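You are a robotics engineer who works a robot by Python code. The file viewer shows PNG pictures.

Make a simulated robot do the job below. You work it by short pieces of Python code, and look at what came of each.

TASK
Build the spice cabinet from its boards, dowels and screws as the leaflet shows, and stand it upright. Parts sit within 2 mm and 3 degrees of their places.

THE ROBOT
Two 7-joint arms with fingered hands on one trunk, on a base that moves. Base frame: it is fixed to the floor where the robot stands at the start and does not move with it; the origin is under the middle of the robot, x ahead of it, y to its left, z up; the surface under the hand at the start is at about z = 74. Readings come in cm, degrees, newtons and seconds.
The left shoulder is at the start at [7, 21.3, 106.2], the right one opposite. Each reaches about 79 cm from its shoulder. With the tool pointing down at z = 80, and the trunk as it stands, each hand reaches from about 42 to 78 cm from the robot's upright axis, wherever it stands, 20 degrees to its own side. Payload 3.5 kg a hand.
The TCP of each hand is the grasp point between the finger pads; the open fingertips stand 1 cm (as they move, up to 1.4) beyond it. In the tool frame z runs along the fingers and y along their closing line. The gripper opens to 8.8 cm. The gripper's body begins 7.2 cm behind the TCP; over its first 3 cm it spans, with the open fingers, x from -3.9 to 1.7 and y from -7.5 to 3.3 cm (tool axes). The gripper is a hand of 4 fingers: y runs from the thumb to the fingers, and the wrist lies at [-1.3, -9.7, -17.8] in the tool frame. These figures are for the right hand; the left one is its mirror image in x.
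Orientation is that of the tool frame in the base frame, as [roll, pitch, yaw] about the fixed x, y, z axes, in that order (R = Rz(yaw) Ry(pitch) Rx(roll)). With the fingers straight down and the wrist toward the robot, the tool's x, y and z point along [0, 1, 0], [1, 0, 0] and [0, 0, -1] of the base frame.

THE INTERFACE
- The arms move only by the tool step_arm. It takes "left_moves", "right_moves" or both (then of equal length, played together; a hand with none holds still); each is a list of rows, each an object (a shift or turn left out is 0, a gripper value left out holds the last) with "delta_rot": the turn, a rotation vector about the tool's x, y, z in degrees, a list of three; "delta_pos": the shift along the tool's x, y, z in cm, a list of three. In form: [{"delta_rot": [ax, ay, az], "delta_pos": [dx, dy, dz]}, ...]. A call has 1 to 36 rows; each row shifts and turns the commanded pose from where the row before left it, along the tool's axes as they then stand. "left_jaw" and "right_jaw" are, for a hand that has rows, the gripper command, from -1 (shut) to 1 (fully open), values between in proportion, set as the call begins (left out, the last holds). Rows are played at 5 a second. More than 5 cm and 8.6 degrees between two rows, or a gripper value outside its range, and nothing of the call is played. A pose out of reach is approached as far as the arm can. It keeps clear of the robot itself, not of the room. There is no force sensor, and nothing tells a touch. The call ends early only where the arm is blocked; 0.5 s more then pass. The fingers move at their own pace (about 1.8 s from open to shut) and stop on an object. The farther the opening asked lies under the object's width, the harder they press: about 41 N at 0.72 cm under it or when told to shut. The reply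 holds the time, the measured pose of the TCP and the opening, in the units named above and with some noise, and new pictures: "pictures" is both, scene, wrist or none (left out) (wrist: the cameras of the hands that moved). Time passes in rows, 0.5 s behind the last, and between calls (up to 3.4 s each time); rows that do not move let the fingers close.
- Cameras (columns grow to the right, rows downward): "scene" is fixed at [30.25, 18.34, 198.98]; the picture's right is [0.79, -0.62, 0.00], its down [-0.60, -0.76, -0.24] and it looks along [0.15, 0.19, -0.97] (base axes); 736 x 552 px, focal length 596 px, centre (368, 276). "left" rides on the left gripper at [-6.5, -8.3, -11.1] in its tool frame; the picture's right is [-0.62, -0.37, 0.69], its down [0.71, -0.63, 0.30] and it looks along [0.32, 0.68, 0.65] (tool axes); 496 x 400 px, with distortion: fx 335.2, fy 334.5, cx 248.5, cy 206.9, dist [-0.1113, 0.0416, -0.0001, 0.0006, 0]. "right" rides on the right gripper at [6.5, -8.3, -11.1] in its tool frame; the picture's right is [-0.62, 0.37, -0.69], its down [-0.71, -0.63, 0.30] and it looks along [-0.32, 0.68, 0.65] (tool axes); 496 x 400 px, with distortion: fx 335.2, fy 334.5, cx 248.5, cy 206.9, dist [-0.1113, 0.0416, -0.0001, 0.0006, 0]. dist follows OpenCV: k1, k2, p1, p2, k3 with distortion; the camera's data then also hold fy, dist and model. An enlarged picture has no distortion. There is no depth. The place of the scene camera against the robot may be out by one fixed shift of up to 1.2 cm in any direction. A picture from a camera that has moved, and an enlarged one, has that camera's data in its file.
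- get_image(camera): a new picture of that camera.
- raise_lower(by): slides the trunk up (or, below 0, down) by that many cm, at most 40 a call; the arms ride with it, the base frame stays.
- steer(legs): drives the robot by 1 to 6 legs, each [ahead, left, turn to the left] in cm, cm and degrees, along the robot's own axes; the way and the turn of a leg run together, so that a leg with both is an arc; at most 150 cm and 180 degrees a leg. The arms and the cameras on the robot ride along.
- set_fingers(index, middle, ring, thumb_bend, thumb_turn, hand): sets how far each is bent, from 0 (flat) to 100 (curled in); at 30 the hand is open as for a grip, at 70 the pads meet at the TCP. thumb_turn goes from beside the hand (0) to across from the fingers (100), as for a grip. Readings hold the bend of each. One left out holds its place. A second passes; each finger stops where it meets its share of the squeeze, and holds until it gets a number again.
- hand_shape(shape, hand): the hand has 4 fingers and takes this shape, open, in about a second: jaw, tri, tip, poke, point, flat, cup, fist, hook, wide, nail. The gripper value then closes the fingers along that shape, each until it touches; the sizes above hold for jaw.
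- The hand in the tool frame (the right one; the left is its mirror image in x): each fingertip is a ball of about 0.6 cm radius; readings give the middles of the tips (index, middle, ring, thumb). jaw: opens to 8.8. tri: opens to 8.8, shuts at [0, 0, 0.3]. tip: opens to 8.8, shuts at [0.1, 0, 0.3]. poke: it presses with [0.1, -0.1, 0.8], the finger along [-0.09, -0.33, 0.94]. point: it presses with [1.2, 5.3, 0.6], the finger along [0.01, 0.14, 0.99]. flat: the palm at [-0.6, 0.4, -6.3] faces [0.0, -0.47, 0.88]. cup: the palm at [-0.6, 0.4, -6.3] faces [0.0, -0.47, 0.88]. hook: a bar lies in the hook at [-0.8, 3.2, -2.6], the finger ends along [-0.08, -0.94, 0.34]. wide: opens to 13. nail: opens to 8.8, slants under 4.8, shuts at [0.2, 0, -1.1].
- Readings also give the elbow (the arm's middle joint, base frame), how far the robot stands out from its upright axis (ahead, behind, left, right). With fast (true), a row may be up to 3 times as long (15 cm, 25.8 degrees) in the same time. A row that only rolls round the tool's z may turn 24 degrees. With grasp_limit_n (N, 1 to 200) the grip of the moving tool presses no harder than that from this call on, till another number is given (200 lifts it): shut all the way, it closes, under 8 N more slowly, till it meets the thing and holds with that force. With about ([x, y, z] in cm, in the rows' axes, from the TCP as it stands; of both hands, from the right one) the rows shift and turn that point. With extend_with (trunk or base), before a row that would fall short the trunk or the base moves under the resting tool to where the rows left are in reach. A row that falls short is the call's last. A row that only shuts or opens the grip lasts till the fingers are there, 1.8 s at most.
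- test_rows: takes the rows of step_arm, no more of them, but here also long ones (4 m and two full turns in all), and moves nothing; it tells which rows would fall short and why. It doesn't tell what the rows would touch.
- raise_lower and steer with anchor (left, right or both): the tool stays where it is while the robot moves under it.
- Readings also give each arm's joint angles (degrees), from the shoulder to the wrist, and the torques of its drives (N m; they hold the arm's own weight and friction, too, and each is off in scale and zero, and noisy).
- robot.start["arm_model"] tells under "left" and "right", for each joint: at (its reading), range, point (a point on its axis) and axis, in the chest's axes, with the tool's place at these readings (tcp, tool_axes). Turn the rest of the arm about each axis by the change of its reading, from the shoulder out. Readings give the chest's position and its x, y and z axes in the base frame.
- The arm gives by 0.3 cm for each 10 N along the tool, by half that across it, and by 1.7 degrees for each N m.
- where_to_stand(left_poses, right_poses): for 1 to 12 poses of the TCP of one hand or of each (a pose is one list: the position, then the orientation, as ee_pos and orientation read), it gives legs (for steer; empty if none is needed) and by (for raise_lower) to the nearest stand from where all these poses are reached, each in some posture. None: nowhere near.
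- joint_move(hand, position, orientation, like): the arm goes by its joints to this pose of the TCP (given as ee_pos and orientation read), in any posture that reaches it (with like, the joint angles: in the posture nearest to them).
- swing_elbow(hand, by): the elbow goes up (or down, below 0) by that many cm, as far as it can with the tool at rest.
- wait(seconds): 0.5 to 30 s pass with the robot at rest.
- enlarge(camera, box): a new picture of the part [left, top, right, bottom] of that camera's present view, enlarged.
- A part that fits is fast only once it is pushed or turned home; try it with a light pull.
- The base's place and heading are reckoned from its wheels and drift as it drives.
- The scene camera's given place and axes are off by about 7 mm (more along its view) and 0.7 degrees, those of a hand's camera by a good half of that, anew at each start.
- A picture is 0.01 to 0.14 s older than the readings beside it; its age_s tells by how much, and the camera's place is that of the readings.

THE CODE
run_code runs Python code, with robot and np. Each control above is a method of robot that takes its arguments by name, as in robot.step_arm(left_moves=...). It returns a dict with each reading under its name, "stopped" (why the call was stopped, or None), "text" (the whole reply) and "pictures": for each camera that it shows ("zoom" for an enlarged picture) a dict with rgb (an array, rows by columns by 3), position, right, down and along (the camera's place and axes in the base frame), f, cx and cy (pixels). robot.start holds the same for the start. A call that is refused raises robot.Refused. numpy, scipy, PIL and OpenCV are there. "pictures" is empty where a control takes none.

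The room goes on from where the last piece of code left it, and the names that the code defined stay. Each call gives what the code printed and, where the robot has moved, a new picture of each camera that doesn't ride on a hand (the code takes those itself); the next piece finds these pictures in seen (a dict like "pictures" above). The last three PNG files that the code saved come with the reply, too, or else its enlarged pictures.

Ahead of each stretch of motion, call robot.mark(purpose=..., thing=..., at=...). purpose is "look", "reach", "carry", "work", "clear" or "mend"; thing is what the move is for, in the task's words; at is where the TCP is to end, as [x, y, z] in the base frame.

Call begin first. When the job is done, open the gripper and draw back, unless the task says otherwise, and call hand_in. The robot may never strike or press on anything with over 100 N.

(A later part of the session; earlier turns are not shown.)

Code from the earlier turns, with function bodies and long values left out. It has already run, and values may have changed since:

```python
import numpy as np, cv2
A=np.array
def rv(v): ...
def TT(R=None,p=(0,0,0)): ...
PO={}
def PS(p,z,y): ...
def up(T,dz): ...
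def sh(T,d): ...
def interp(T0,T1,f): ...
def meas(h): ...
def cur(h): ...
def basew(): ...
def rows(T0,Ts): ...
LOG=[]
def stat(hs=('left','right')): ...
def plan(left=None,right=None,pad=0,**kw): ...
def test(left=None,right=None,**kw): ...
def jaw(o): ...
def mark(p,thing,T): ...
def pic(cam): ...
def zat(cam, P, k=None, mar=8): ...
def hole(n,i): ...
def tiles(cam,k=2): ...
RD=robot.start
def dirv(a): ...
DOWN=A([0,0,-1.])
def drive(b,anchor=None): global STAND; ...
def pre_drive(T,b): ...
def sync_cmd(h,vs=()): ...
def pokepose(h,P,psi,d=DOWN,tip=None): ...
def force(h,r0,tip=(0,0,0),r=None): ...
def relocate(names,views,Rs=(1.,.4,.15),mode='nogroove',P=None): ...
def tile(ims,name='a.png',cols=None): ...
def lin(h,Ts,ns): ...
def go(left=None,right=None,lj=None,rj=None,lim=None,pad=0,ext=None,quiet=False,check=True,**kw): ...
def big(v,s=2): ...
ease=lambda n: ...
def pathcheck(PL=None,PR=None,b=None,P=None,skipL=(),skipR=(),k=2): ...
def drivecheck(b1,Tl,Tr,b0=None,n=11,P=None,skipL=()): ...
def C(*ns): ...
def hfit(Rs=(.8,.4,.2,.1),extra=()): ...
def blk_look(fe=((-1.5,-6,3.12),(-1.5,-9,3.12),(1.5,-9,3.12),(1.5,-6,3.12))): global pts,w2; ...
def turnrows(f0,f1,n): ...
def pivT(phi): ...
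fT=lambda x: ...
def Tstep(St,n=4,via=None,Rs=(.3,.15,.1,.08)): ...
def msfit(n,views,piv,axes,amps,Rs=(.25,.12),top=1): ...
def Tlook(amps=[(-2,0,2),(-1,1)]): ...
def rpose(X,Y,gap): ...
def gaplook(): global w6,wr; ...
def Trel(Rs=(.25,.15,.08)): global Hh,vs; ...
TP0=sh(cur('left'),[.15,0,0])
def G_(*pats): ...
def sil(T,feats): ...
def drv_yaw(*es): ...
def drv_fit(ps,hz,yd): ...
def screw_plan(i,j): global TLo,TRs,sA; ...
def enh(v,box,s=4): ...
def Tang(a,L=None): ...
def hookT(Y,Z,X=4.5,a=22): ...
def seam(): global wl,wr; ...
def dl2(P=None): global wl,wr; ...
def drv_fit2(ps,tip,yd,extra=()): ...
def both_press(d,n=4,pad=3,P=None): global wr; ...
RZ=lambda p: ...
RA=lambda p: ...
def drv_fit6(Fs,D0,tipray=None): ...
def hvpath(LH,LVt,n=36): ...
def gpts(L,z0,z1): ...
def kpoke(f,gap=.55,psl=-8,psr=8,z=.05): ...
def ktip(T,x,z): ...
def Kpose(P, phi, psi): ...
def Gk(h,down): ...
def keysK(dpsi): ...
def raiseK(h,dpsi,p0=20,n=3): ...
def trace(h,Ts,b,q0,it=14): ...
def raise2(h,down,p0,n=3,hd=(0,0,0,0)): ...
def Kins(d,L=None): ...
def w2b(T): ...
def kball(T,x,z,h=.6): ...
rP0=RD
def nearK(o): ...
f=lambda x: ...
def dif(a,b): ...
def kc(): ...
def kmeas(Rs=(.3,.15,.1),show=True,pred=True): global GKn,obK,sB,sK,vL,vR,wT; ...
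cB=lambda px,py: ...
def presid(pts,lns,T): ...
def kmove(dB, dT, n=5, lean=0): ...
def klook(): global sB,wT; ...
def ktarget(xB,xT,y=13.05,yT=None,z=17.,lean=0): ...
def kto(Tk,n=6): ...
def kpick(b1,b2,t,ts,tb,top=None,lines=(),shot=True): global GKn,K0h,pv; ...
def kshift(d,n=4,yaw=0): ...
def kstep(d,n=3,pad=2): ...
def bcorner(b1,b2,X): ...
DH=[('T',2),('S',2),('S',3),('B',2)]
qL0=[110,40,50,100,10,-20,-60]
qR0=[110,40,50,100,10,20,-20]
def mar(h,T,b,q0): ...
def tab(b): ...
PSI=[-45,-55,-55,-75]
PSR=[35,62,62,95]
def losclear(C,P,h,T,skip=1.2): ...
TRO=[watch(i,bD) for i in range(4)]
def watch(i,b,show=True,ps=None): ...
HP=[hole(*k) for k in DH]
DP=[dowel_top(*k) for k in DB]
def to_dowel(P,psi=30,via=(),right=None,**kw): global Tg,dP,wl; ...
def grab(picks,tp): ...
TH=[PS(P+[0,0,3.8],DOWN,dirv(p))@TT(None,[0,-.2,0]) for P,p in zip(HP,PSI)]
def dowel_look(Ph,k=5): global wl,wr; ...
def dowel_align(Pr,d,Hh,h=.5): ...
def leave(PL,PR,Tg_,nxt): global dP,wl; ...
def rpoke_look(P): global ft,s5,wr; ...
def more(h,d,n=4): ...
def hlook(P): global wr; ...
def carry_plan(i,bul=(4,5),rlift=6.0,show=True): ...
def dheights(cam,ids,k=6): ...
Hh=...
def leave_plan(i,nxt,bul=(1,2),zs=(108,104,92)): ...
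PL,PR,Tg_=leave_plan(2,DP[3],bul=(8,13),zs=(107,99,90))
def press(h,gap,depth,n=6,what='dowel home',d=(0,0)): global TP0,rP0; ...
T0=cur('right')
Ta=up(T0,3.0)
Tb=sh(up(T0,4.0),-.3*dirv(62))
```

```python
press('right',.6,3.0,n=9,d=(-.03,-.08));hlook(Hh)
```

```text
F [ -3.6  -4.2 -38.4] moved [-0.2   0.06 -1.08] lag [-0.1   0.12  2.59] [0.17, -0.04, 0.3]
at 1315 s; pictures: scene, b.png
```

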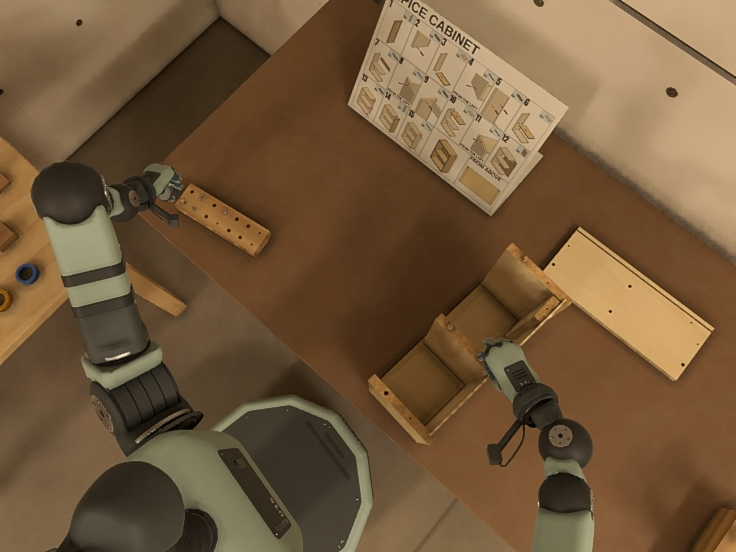

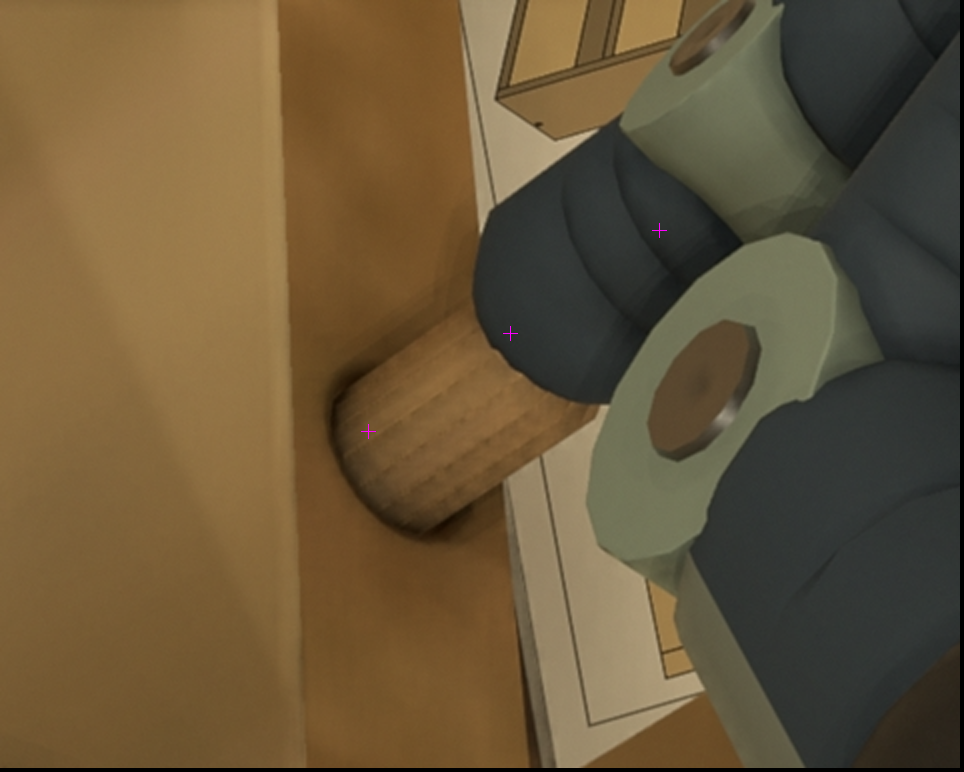

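```python
more('right',.6,3);hlook(Hh)
for p in(-15,-30,-70):
    TH[3]=PS(HP[3]+[0,0,3.8],DOWN,dirv(p))@TT(None,[0,-.2,0]);TH[3]=TH[3]@TT(None,[0,0,2.8])@TT(rv([-4,0,0]))@TT(None,[0,0,-2.8]);PSI[3]=p;TRO[3]=watch(3,basew(),ps=range(50,126,15))
    PL,PR=carry_plan(3,(13,12),rlift=5);test(left=PL,right=PR)
```

```text
F [ -4.6  -4.3 -44. ] moved [ 0.03 -0.1  -0.16] lag [-0.06  0.02  3.03] [0.17, -0.04, 0.3] chest [-1.05, 22.35, 110.33] [-0.003, 0.0012, 1.0]
3 1 s 10.5 TCP-hole [10.8 -1.9  2. ] cam [  3.5 -12.5  10.3] sep 86 el 38 mar 47 rot 15 los 3.1 psi 80
margin L [31, 26, 21, 14, 6, -29, 11, 13, 13, 13, 12]
margin R [46, 47, 48, 49, 48, 48, 48, 48, 48, 48, 48]
world L [5, 10, 16, 21, 27, 23, 16, 10, 10, 9, 9]
world R [0, 0, 1, 2, 2, 2, 2, 2, 2, 2, 2]
pair [43, 40, 33, 29, 22, 17, 12, 4, 3, 3, 4]
21 rows: left hand would fall short: row 11, 12, 13, 14, 15, 16, 17, 18 (row 11: the arm would meet the robot's body; short by 3.5 cm and 3.0 degrees; another posture of the arm reaches the last pose; with extend_with the robot looks for a place from which the rows are in reach)
left fingertips at the last pose, as now bent (base frame): [[35.5, 19.9, 103.8], [35.7, 21.4, 103.8], [34.2, 23.0, 108.6], [34.1, 20.9, 103.8]]
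right fingertips at the last pose, as now bent (base frame): [[46.0, 20.7, 102.3], [47.4, 18.9, 106.0], [48.8, 18.5, 106.6], [46.1, 19.1, 105.8]]
3 1 s 11.7 TCP-hole [10.8 -1.9  2. ] cam [  3.5 -12.5  10.3] sep 101 el 38 mar 47 rot 15 los 2.3 psi 80
margin L [31, 26, 22, 15, 7, -6, -83, 14, 12, 10, 9]
margin R [46, 47, 48, 49, 48, 48, 48, 48, 48, 48, 48]
world L [5, 10, 16, 21, 27, 24, 16, 10, 10, 8, 8]
world R [0, 0, 1, 2, 2, 2, 2, 2, 2, 2, 2]
pair [43, 40, 33, 29, 23, 18, 11, 3, 2, 3, 4]
21 rows: left hand would fall short: row 11, 12, 13, 14, 15, 16, 17, 18 (row 11: the arm would meet the robot's body; short by 0.9 cm and 1.0 degrees; another posture of the arm reaches the last pose; with extend_with the robot looks for a place from which the rows are in reach)
left fingertips at the last pose, as now bent (base frame): [[35.3, 19.9, 103.8], [35.8, 21.3, 103.8], [34.8, 23.2, 108.7], [34.2, 21.2, 103.8]]
right fingertips at the last pose, as now bent (base frame): [[46.0, 20.7, 102.3], [47.4, 18.9, 106.0], [48.8, 18.5, 106.6], [46.1, 19.1, 105.8]]
3 1 s 14.6 TCP-hole [ 6.5 -9.4  2. ] cam [ -5.2 -14.8  10.3] sep 106 el 33 mar 20 rot 45 los 2.3 psi 50
margin L [31, 27, 24, 21, 12, 7, 3, -33, 15, 13, 12]
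margin R [46, 47, 38, 25, 20, 20, 20, 20, 20, 20, 20]
world L [5, 10, 16, 21, 27, 22, 14, 9, 10, 6, 5]
world R [0, 0, 2, 2, 2, 2, 2, 2, 2, 2, 2]
pair [43, 41, 37, 35, 33, 28, 18, 9, 4, 4, 4]
21 rows: left hand would fall short: row 14, 15, 16, 17, 18 (row 14: the arm would meet the robot's body; short by 1.1 cm and 2.0 degrees; another posture of the arm reaches the last pose; with extend_with the robot looks for a place from which the rows are in reach)
left fingertips at the last pose, as now bent (base frame): [[34.7, 20.1, 103.8], [36.0, 20.8, 103.8], [36.5, 22.9, 108.6], [34.7, 21.8, 103.8]]
right fingertips at the last pose, as now bent (base frame): [[43.0, 12.7, 102.3], [43.4, 10.5, 106.0], [44.3, 9.5, 106.6], [42.3, 11.4, 105.8]]
at 1316 s; pictures: scene, b.png
```

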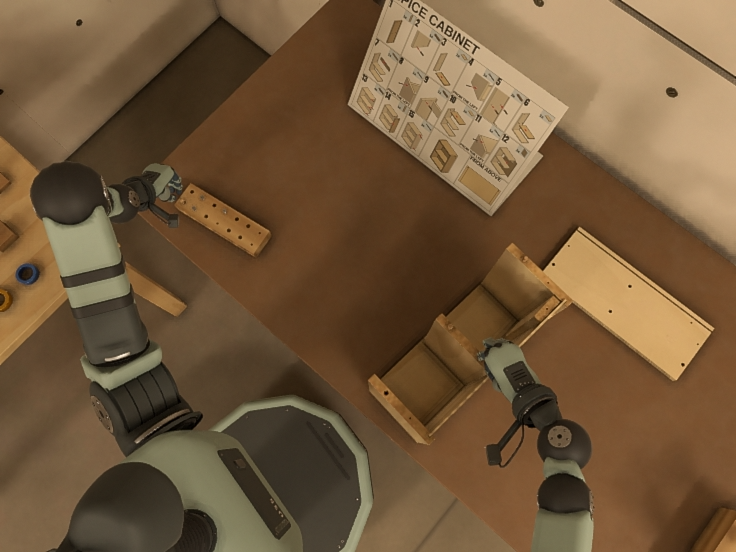

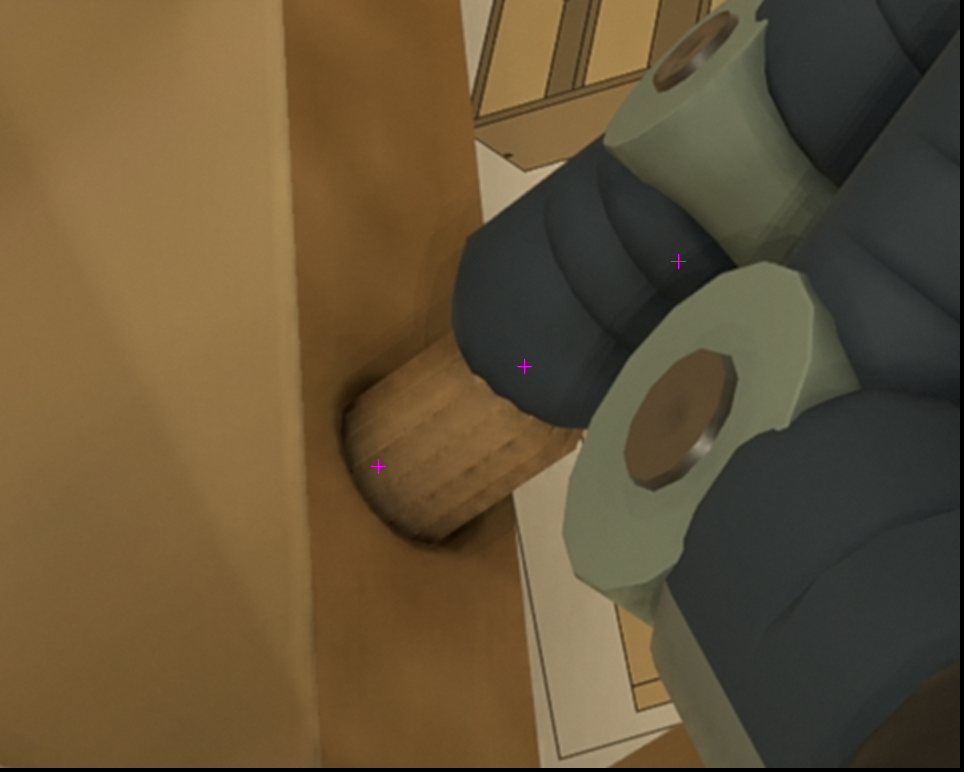

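```python
bB=[-4,19,-11,110];PSI[3]=-30;PSR[3]=80
TH[3]=PS(HP[3]+[0,0,3.8],DOWN,dirv(-30))@TT(None,[0,-.2,0])@TT(None,[0,0,2.8])@TT(rv([-4,0,0]))@TT(None,[0,0,-2.8]);TRO[3]=watch(3,bB,ps=range(50,96,15))
print(mar('left',TH[3],bB,qL0),mar('right',pokepose('right',HP[3]+[0,0,1],80),bB,qR0))
THs,TRs_=TH[3].copy(),TRO[3].copy()
TH[3]=pre_drive(up(THs,1),bB);TRO[3]=pre_drive(up(TRs_,3.5),bB);print(TH[3][:3,3],TRO[3][:3,3])
PL,PR=carry_plan(3,(12,11),rlift=5.5);PL=PL[:-2];test(left=PL,right=PR);print(PL[-1][:3,3]);drivecheck(bB,PL[-1],PR[-1])
```

```text
3 1 s 11.2 TCP-hole [10.8 -1.9  2. ] cam [  3.5 -12.5  10.3] sep 101 el 38 mar 40 rot 15 los 2.3 psi 80
17.07601449956452 40.62028707533225
[ 46.73034353  17.86307219 105.27773048] [ 57.90891052  15.77299512 105.98455114]
margin L [31, 27, 24, 16, 10, 6, -16, 18, 19, 18, 18]
margin R [46, 47, 50, 50, 42, 41, 41, 41, 41, 41, 41]
world L [5, 10, 16, 22, 27, 24, 17, 10, 7, 5, 5]
world R [0, 0, 2, 4, 4, 4, 4, 4, 4, 4, 4]
pair [43, 40, 34, 30, 22, 17, 8, 1, 3, 4, 4]
20 rows: left hand would fall short: row 13, 14, 15, 16, 17 (row 13: the arm would meet the robot's body; short by 1.8 cm and 2.0 degrees; another posture of the arm reaches the last pose; with extend_with the robot looks for a place from which the rows are in reach)
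left fingertips at the last pose, as now bent (base frame): [[42.7, 24.0, 106.2], [43.2, 25.5, 106.2], [42.2, 27.3, 111.0], [41.6, 25.3, 106.2]]
right fingertips at the last pose, as now bent (base frame): [[53.4, 24.9, 105.8], [54.8, 23.1, 109.5], [56.2, 22.7, 110.1], [53.5, 23.3, 109.3]]
[ 46.73034353  17.86307219 106.59094135]
[[ 6  5  5  5  5  5  5  5  6  6  6]
 [ 4  4  3  3  3  3  3  3  4  4  4]
 [ 4  3  2  2  1  0 -1 -2 -2 -3 -4]]
at 1316 s; pictures: scene
```

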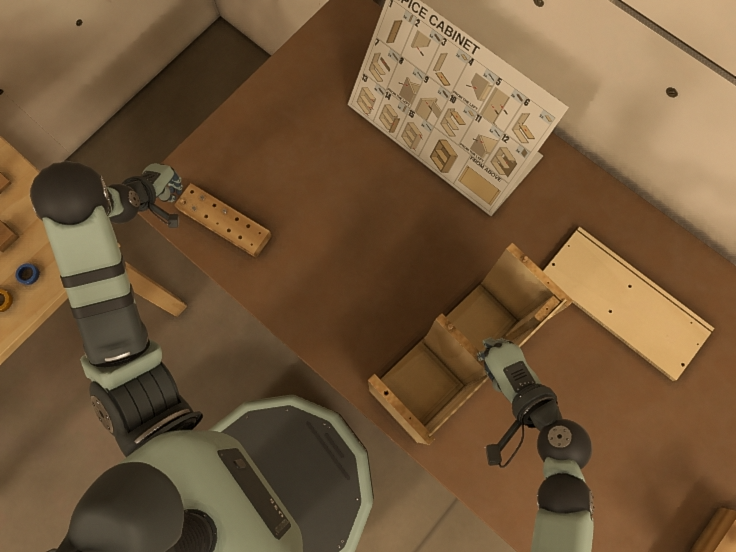

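```python
TH[3],TRO[3]=THs,TRs_
T0=cur('left');Tl=sh(T0,[4,-6,9]);Tr=sh(cur('right'),[0,0,7.2]);mark('carry','dowel (bottom board)',TH[3])
PL=A(plan(left=[up(T0,2.5),Tl])['left']);PR=A([interp(cur('right'),Tr,f_) for f_ in ease(len(PL))]);assert drivecheck(bB,Tl,Tr)>1
go(left=PL,right=PR)
DV={};dheights('right',[2,1])
drive(bB[:3]);s=hfit(Rs=(.3,.15,.1));LV=PO['L'].copy();HP=[hole(*k) for k in DH]
vL=tiles('left');vR=tiles('right');ob=relocate(['blk','T','S','K','B'],vL+vR,mode='sil');sync_cmd('left',vL);sync_cmd('right',vR);stat()
PL,PR=carry_plan(3,(8,8),rlift=0.01);test(left=PL,right=PR)
```

```text
[[14 14 13 13 13 13 13 13 13 13 13]
 [ 3  3  3  4  4  4  4  4  5  5  5]
 [ 4  3  2  2  1  0 -1 -2 -2 -3 -4]]
left t 1319 p [46.64 68.93 91.35] dp [-0.08 -0.28 -0.1 ] dr [-0.27  0.07 -0.11] open 0.31 q [154, 20, -61, 123, -24, 10, -13] elb [ 30.  51. 134.]
right t 1319 p [ 53.64   6.31 106.05] dp [ 0.02 -0.18 -0.07] dr [0.02 0.14 0.09] open 0.0 q [132, 38, 48, 95, 5, -39, -69] elb [ 23. -20. 125.]
base [ -4.2  19.1 -10.9 110.2]
cab moved [ 0.   -0.05  0.03 -0.16 -0.   -0.  ] origin [38.72 18.34 73.98]
edges 283 med 0.022 p90 0.150 | pts 2 med 0.021 max 0.044
stand 25 shift at work [-0.36 -0.06 -0.  ] yaw -0.09 [0.06 0.05 0.06]
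left t 1320 p [38.68 66.13 91.24] dp [-0.04  0.04 -0.08] dr [ 0.01  0.12 -0.03] open 0.31 q [154, 20, -61, 123, -24, 10, -13] elb [ 22.  49. 133.]
right t 1320 p [ 45.34   3.35 106.01] dp [ 0.   -0.02  0.1 ] dr [-0.05 -0.05 -0.04] open 0.0 q [132, 38, 48, 95, 5, -39, -69] elb [ 14. -23. 125.]
margin L [22, 20, 15, 8, 3, -37, 18, 20, 18, 18]
margin R [46, 50, 46, 42, 41, 40, 40, 40, 40, 40]
world L [13, 15, 20, 27, 20, 13, 10, 9, 8, 8]
world R [5, 4, 2, 2, 2, 2, 2, 2, 2, 2]
pair [35, 31, 27, 22, 17, 8, 3, 3, 4, 4]
18 rows: left hand would fall short: row 10, 11, 12, 13, 14, 15 (row 10: the arm would meet the robot's body; short by 2.3 cm and 3.0 degrees; another posture of the arm reaches the last pose; with extend_with the robot looks for a place from which the rows are in reach)
left fingertips at the last pose, as now bent (base frame): [[35.5, 20.0, 104.0], [36.0, 21.4, 104.0], [35.0, 23.3, 108.8], [34.4, 21.3, 104.0]]
right fingertips at the last pose, as now bent (base frame): [[46.2, 21.0, 102.5], [47.6, 19.1, 106.2], [49.0, 18.7, 106.7], [46.3, 19.3, 105.9]]
at 1320 s; pictures: scene, b.png
```

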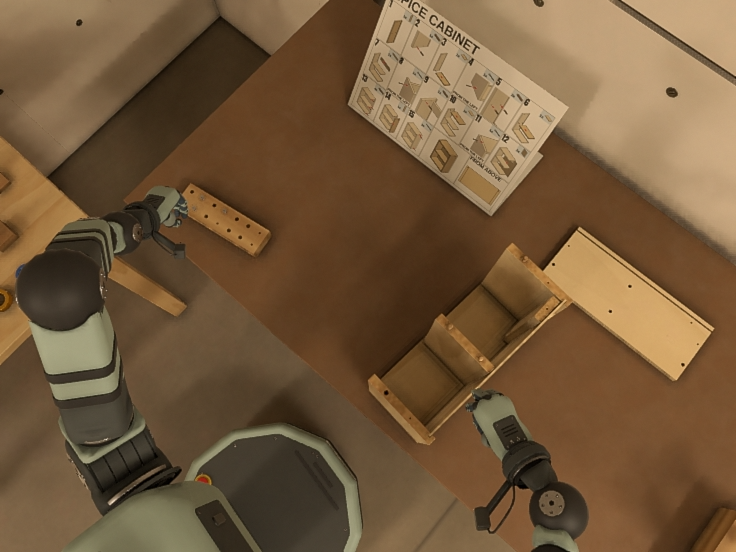

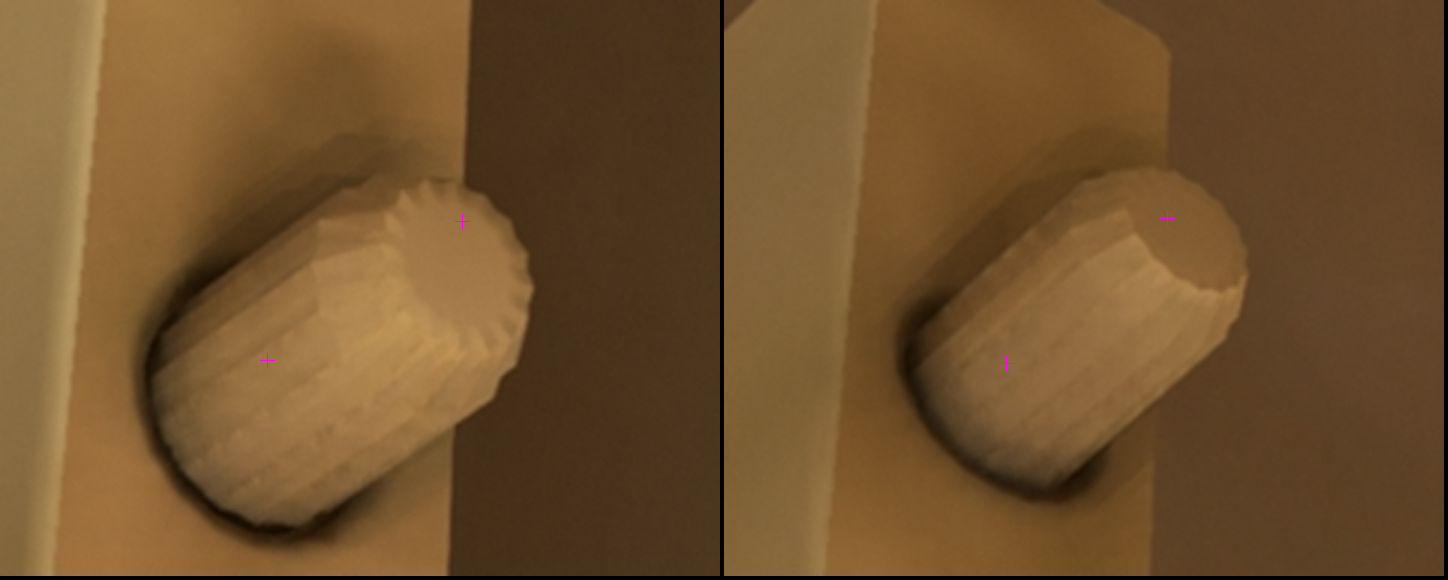

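```python
def carry2(Th,ks):
    T0=cur('left');at=lambda f_,du,z,g:TT(interp(T0,Th,g)[:3,:3],[*(interp(T0,Th,f_)[:2,3]+[du,0]),z])
    return A(plan(left=[at(*k) for k in ks]+[up(Th,2),(Th,8)],v=24)['left'])
for ks in([(.2,8,93,.2),(.5,14,100,.5),(.8,12,106,.85)],[(.2,10,93,.3),(.5,17,100,.8),(.8,13,106,1.2)],[(.2,8,93,.5),(.5,12,99,1.1),(.8,9,106,1.4)],[(.2,6,92,.6),(.5,8,96,1.3),(.8,5,105,1.5)],[(.2,12,93,.2),(.5,20,100,.5),(.8,16,106,.85)]):
    PL=carry2(TH[3],ks);r=robot.test_rows(left_moves=rows(cur('left'),list(PL)));print(ks,len(PL),r['text'][:170].split('\n')[0])
```

```text
[(0.2, 8, 93, 0.2), (0.5, 14, 100, 0.5), (0.8, 12, 106, 0.85)] 17 every row is in reach
[(0.2, 10, 93, 0.3), (0.5, 17, 100, 0.8), (0.8, 13, 106, 1.2)] 18 every row is in reach
[(0.2, 8, 93, 0.5), (0.5, 12, 99, 1.1), (0.8, 9, 106, 1.4)] 20 left hand would fall short: row 16, 17, 18, 19 (row 16: the arm would meet the robot's body; short by 2.4 cm and 4.0 degrees; another posture of the arm reaches the last 
[(0.2, 6, 92, 0.6), (0.5, 8, 96, 1.3), (0.8, 5, 105, 1.5)] 22 left hand would fall short: row 17, 18, 19, 20, 21 (row 17: the arm would meet the robot's body; short by 0.8 cm and 1.0 degrees; another posture of the arm reaches the l
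[(0.2, 12, 93, 0.2), (0.5, 20, 100, 0.5), (0.8, 16, 106, 0.85)] 19 every row is in reach
at 1320 s; pictures: scene
```

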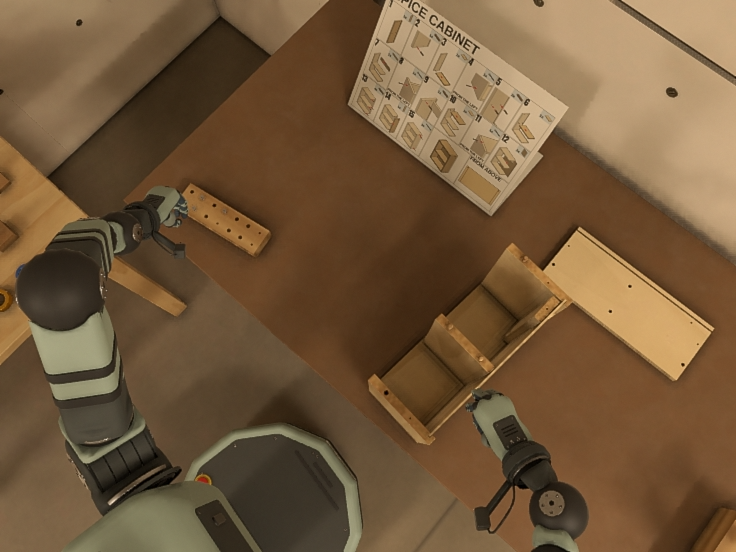

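```python
PL=carry2(TH[3],[(.2,8,93,.2),(.5,14,100,.5),(.8,12,106,.85)]);PL=A(list(PL)+[PL[-1]]*2);Tr=cur('right');n=len(PL)
PR=A([Tr]*(n-8)+[up(interp(Tr,TRO[3],f_),1.5*np.sin(np.pi*f_)) for f_ in ease(8)]);pathcheck(PL,PR,skipL=('B',));Ph=HP[3]
go(left=PL,right=PR);dowel_look(Ph);print(RD['left_fingertips'])
```

```text
margin L [23, 22, 19, 16, 11, 4, 21, 19, 18, 18]
margin R [46, 49, 50, 51, 51, 51, 51, 53, 45, 41]
world L [13, 14, 17, 22, 17, 9, 7, 9, 8, 8]
world R [5, 5, 5, 5, 5, 5, 4, 2, 1, 2]
pair [35, 33, 33, 26, 19, 15, 6, 2, 4, 4]
left t 1326 p [ 38.46  14.82 104.21] dp [-0.27 -0.11 -0.07] dr [0.05 0.09 0.4 ] open 0.31 q [165, 13, 44, 128, 31, -5, 1] elb [ 17.  42. 138.]
right t 1326 p [ 49.89  12.81 102.72] dp [-0.02 -0.01  0.24] dr [ 0.16  0.02 -0.33] open 0.0 q [116, 17, 55, 69, -3, -54, -73] elb [ 23. -14. 121.]
[[-0.83, 0.65, 0.3], [0.65, 0.72, 0.28], [2.07, -0.72, -4.54], [0.05, -0.89, 0.19]]
at 1326 s; pictures: scene, a.png
```

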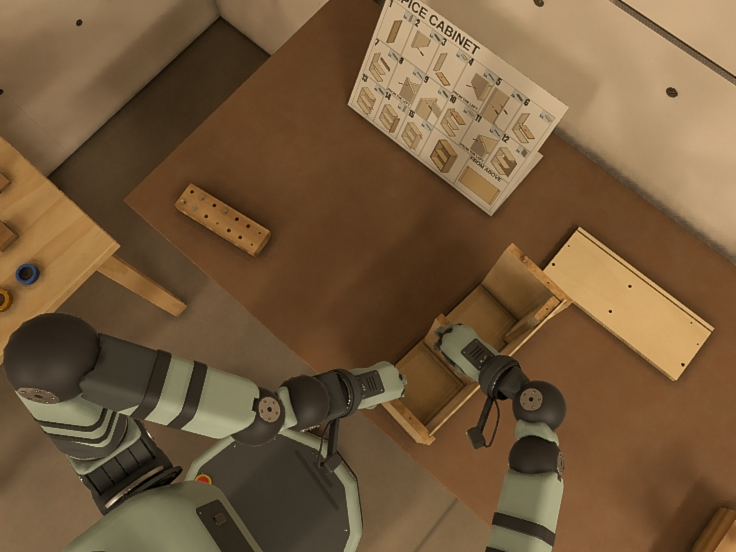

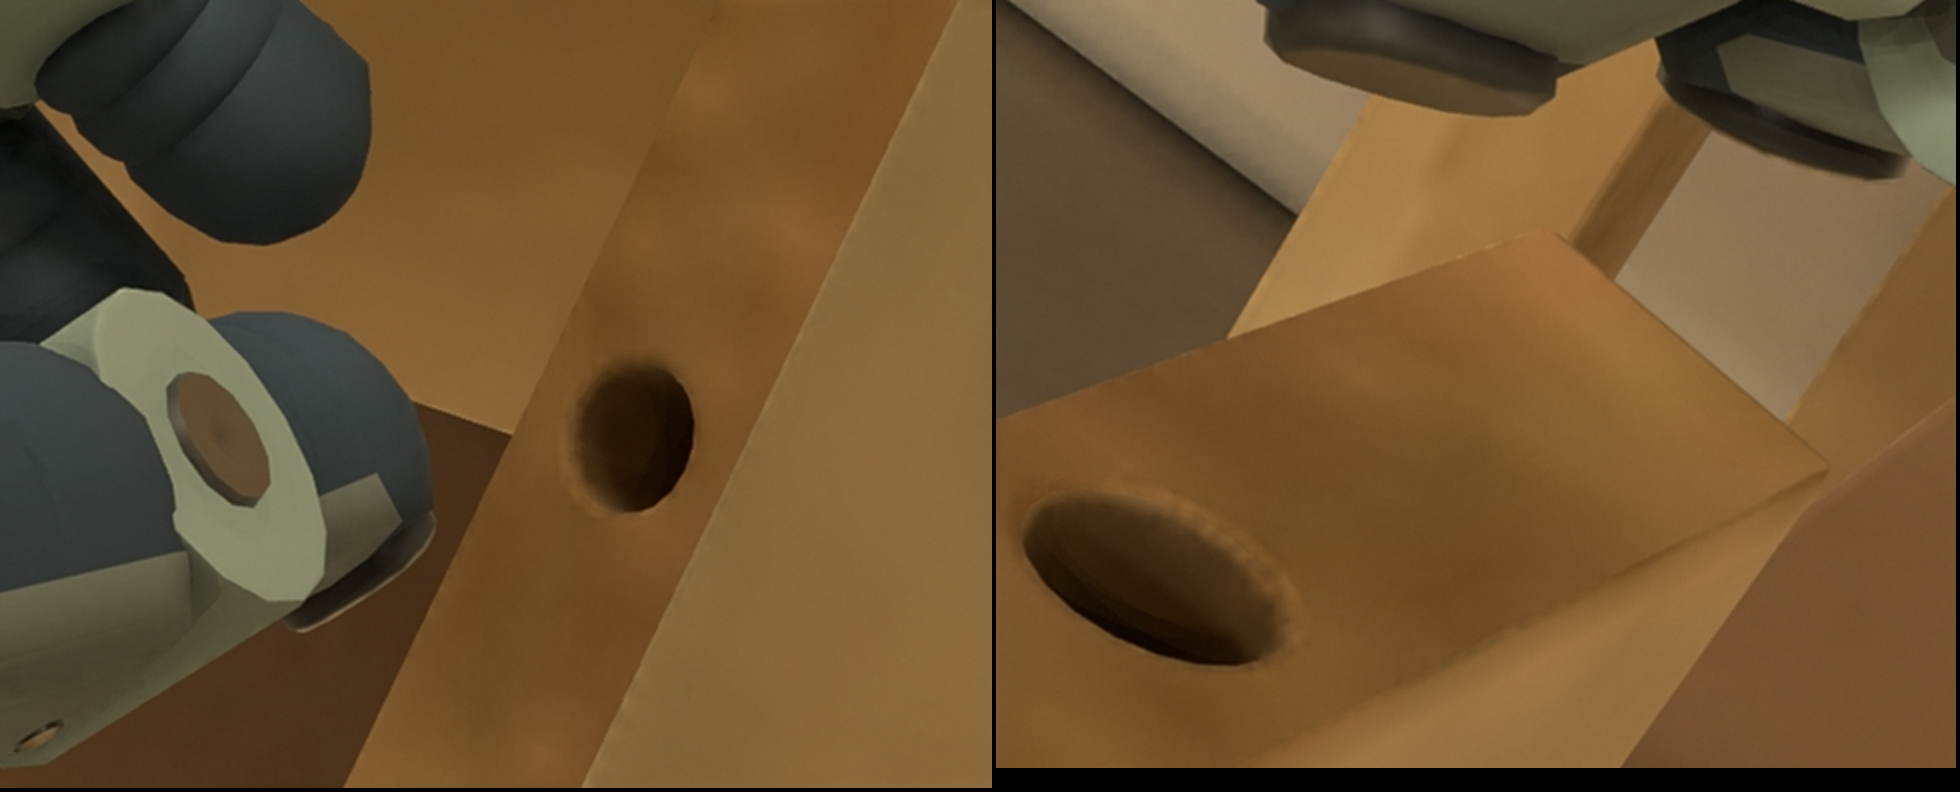

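```python
for r in LOG[-8:]: print(r['time_s'],r['left_fingertips'],r['left_bend'],r['left_opening'])
tile([big(vL[3],1.5),big(pic('left'),2)],'a.png')
ts=tiles('scene',3);tile([big(ts[3],1.3),big(ts[4],1.3)],'b.png');tile([big(pic('right'),2),big(ts[7],1.3)],'c.png')
```

```text
1305.2 [[-0.67, 0.62, 0.29], [0.71, 0.51, 0.25], [2.07, -0.56, -5.09], [0.05, -0.89, 0.19]] [70.0, 70.0, 99.0, 67.0, 100.0] 0.27
1309.1 [[-0.83, 0.65, 0.3], [0.65, 0.72, 0.28], [2.07, -0.72, -4.54], [0.05, -0.89, 0.19]] [70.0, 69.0, 95.0, 69.0, 100.0] 0.31
1311.9 [[-0.83, 0.65, 0.3], [0.65, 0.72, 0.28], [2.07, -0.72, -4.54], [0.05, -0.89, 0.19]] [70.0, 69.0, 95.0, 69.0, 100.0] 0.31
1315.2 [[-0.83, 0.65, 0.3], [0.65, 0.72, 0.28], [2.07, -0.72, -4.54], [0.05, -0.89, 0.19]] [70.0, 69.0, 95.0, 69.0, 100.0] 0.31
1316.3 [[-0.83, 0.65, 0.3], [0.65, 0.72, 0.28], [2.07, -0.72, -4.54], [0.05, -0.89, 0.19]] [70.0, 69.0, 95.0, 69.0, 100.0] 0.31
1318.7 [[-0.83, 0.65, 0.3], [0.65, 0.72, 0.28], [2.07, -0.72, -4.54], [0.05, -0.89, 0.19]] [70.0, 69.0, 95.0, 69.0, 100.0] 0.31
1320.4 [[-0.83, 0.65, 0.3], [0.65, 0.72, 0.28], [2.07, -0.72, -4.54], [0.05, -0.89, 0.19]] [70.0, 69.0, 95.0, 69.0, 100.0] 0.31
1325.9 [[-0.83, 0.65, 0.3], [0.65, 0.72, 0.28], [2.07, -0.72, -4.54], [0.05, -0.89, 0.19]] [70.0, 69.0, 95.0, 69.0, 100.0] 0.31
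at 1326 s; pictures: a.png, b.png, c.png
```

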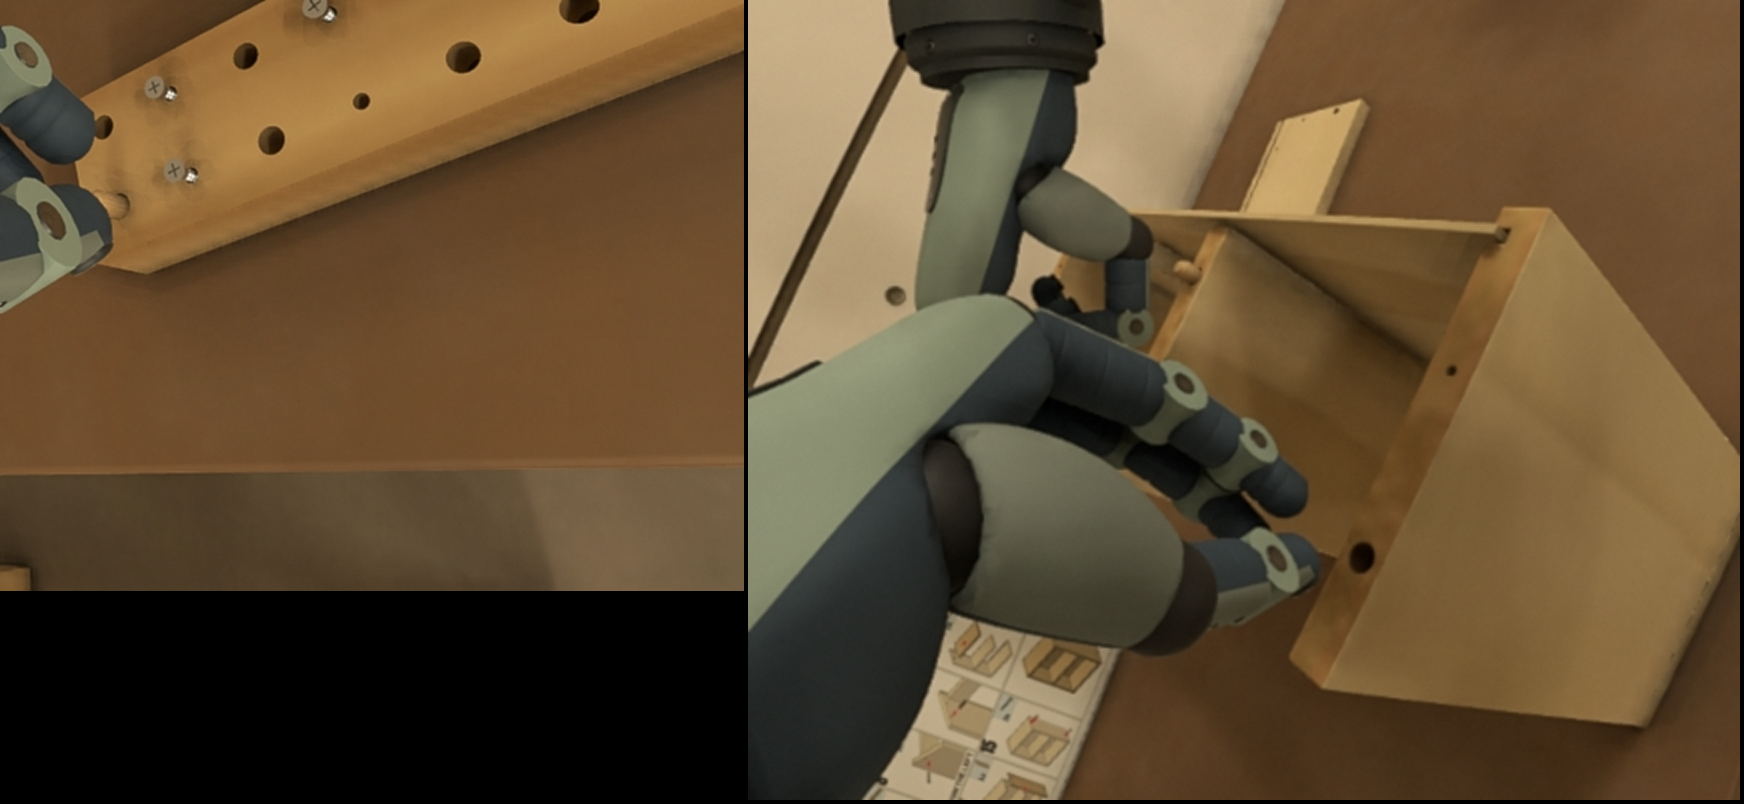

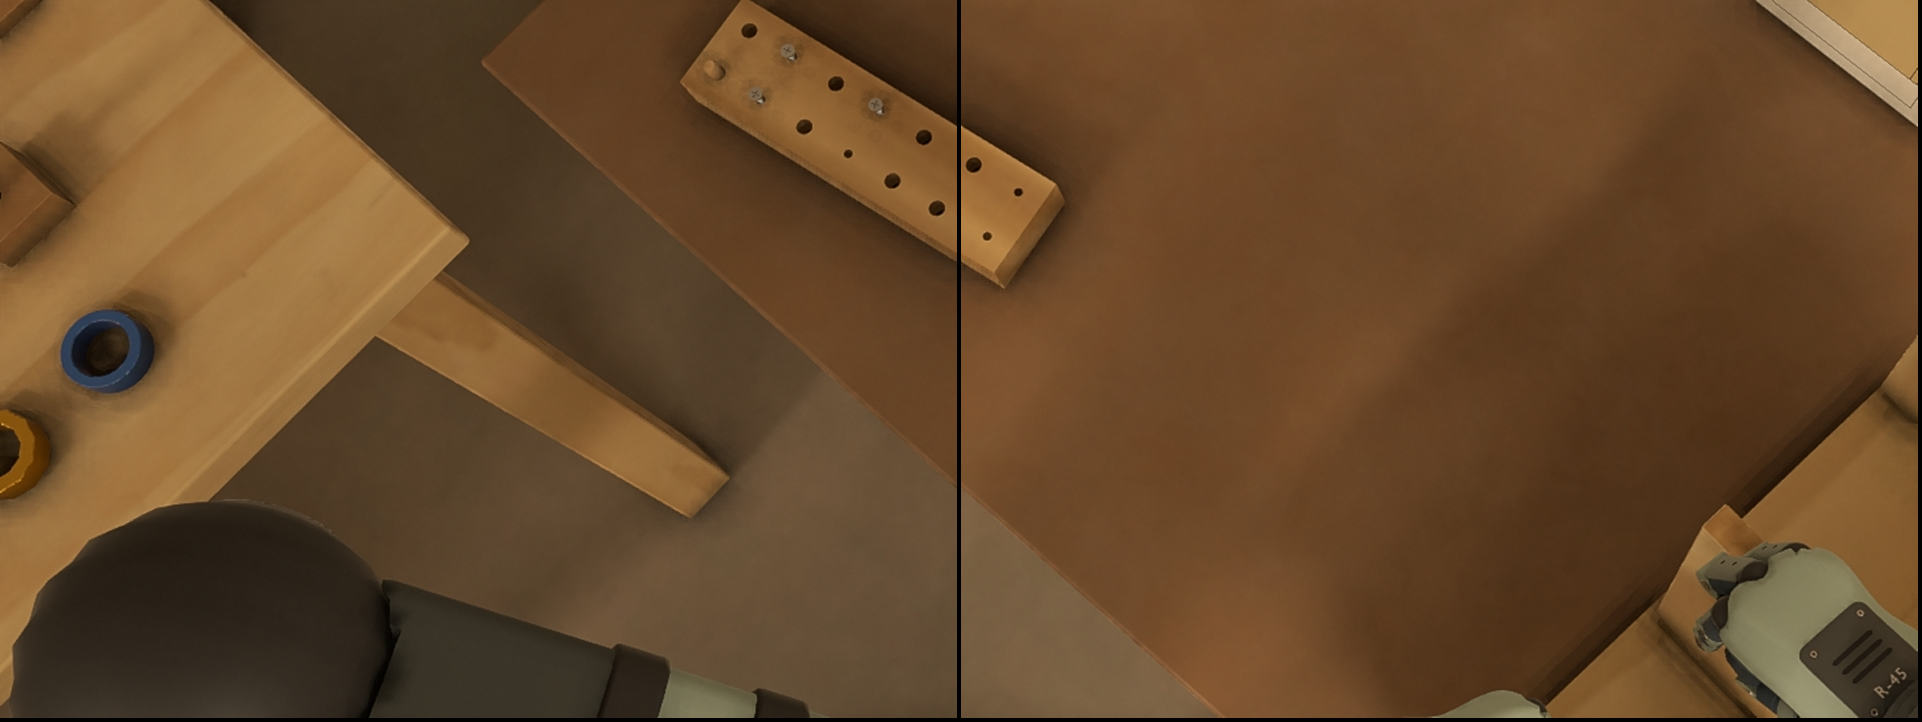

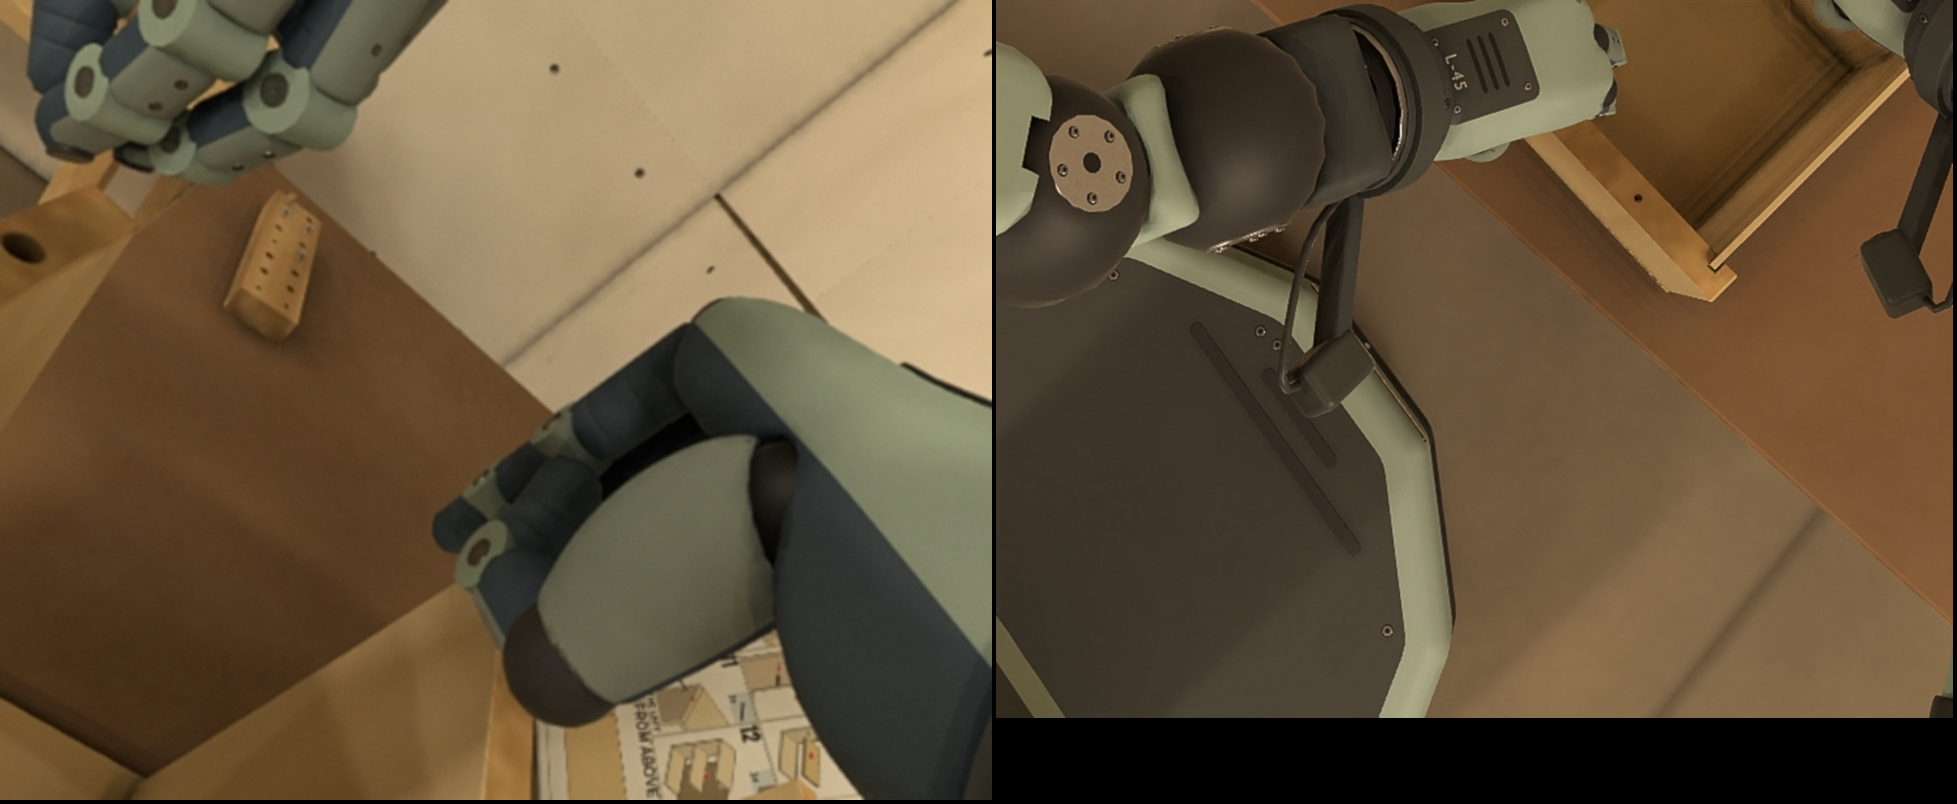

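```python
T0=cur('left');Tg_=PS(DP[3]+[0,0,-.2],DOWN,dirv(20));at=lambda f_,du,z:TT(interp(T0,Tg_,f_)[:3,:3],[*(interp(T0,Tg_,f_)[:2,3]+[du,0]),z])
for bul in((2,6),(4,9),(6,12)):
    PL=A(plan(left=[at(.1,bul[0]*.4,104.5),at(.3,bul[0],100),at(.55,bul[1],94),at(.85,bul[1]*.5,88),up(Tg_,6),(up(Tg_,1.9),8)],v=24)['left']);pathcheck(PL,None,skipL=('blk',));test(left=PL)
```

```text
margin L [17, 11, 7, 11, 10, 16, 26, 34, 41, 42]
margin R [40, 40, 40, 40, 40, 40, 40, 40, 40, 40]
world L [4, 5, 12, 16, 19, 16, 13, 9, 6, 5]
world R [2, 2, 2, 2, 2, 2, 2, 2, 2, 2]
pair [4, 4, 11, 20, 24, 31, 39, 46, 48, 48]
19 rows: every row is in reach
left fingertips at the last pose, as now bent (base frame): [[30.1, 80.6, 79.9], [29.4, 81.9, 79.9], [27.5, 82.5, 84.8], [28.4, 80.6, 80.0]]
margin L [17, 14, 12, 16, 16, 16, 25, 33, 41, 42]
margin R [40, 40, 40, 40, 40, 40, 40, 40, 40, 40]
world L [4, 6, 13, 16, 19, 16, 13, 9, 6, 5]
world R [2, 2, 2, 2, 2, 2, 2, 2, 2, 2]
pair [4, 3, 11, 19, 23, 30, 38, 45, 48, 48]
19 rows: every row is in reach
left fingertips at the last pose, as now bent (base frame): [[30.1, 80.6, 79.9], [29.3, 81.9, 79.9], [27.5, 82.5, 84.8], [28.4, 80.6, 80.0]]
margin L [18, 16, 16, 19, 20, 19, 22, 30, 37, 42, 42]
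margin R [40, 40, 40, 40, 40, 40, 40, 40, 40, 40, 40]
world L [4, 5, 12, 15, 20, 17, 14, 11, 8, 5, 5]
world R [2, 2, 2, 2, 2, 2, 2, 2, 2, 2, 2]
pair [3, 2, 9, 17, 21, 27, 35, 43, 47, 48, 48]
20 rows: every row is in reach
left fingertips at the last pose, as now bent (base frame): [[30.1, 80.6, 79.9], [29.4, 81.9, 79.9], [27.5, 82.5, 84.8], [28.4, 80.6, 80.0]]
at 1326 s; pictures: scene
```

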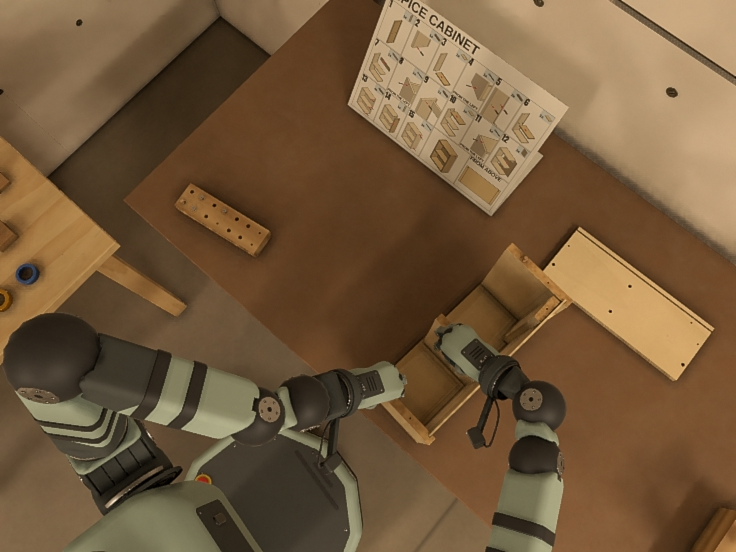

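```python
bul=(3,8);PL=A(plan(left=[at(.1,bul[0]*.4,104.5),at(.3,bul[0],100),at(.55,bul[1],94),at(.85,bul[1]*.5,88),up(Tg_,6),(up(Tg_,1.9),8)],v=24)['left'])
mark('mend','dowel (slipped back into the block): fetch it again',Tg_);go(left=PL,lj=jaw(1.6));dP=DP[3];wl=zat('left',[dP,dP+[0,0,2]],k=5)
blk_look(fe=((-1.5,3,3.12),(1.5,3,3.12),(1.5,9,3.12),(-1.5,6,3.12)));print(RD['left_fingertips'])
```

```text
left t 1331 p [42.4  74.96 80.24] dp [-0.15 -0.1   0.09] dr [-0.03 -0.22  0.1 ] open 1.63 q [138, 114, 53, 88, 58, 22, -92] elb [  7.  67. 102.]
[[-0.79, 1.38, 0.38], [0.65, 1.41, 0.29], [2.07, -0.72, -4.54], [-0.06, -1.47, 0.21]]
at 1331 s; pictures: scene, a.png
```

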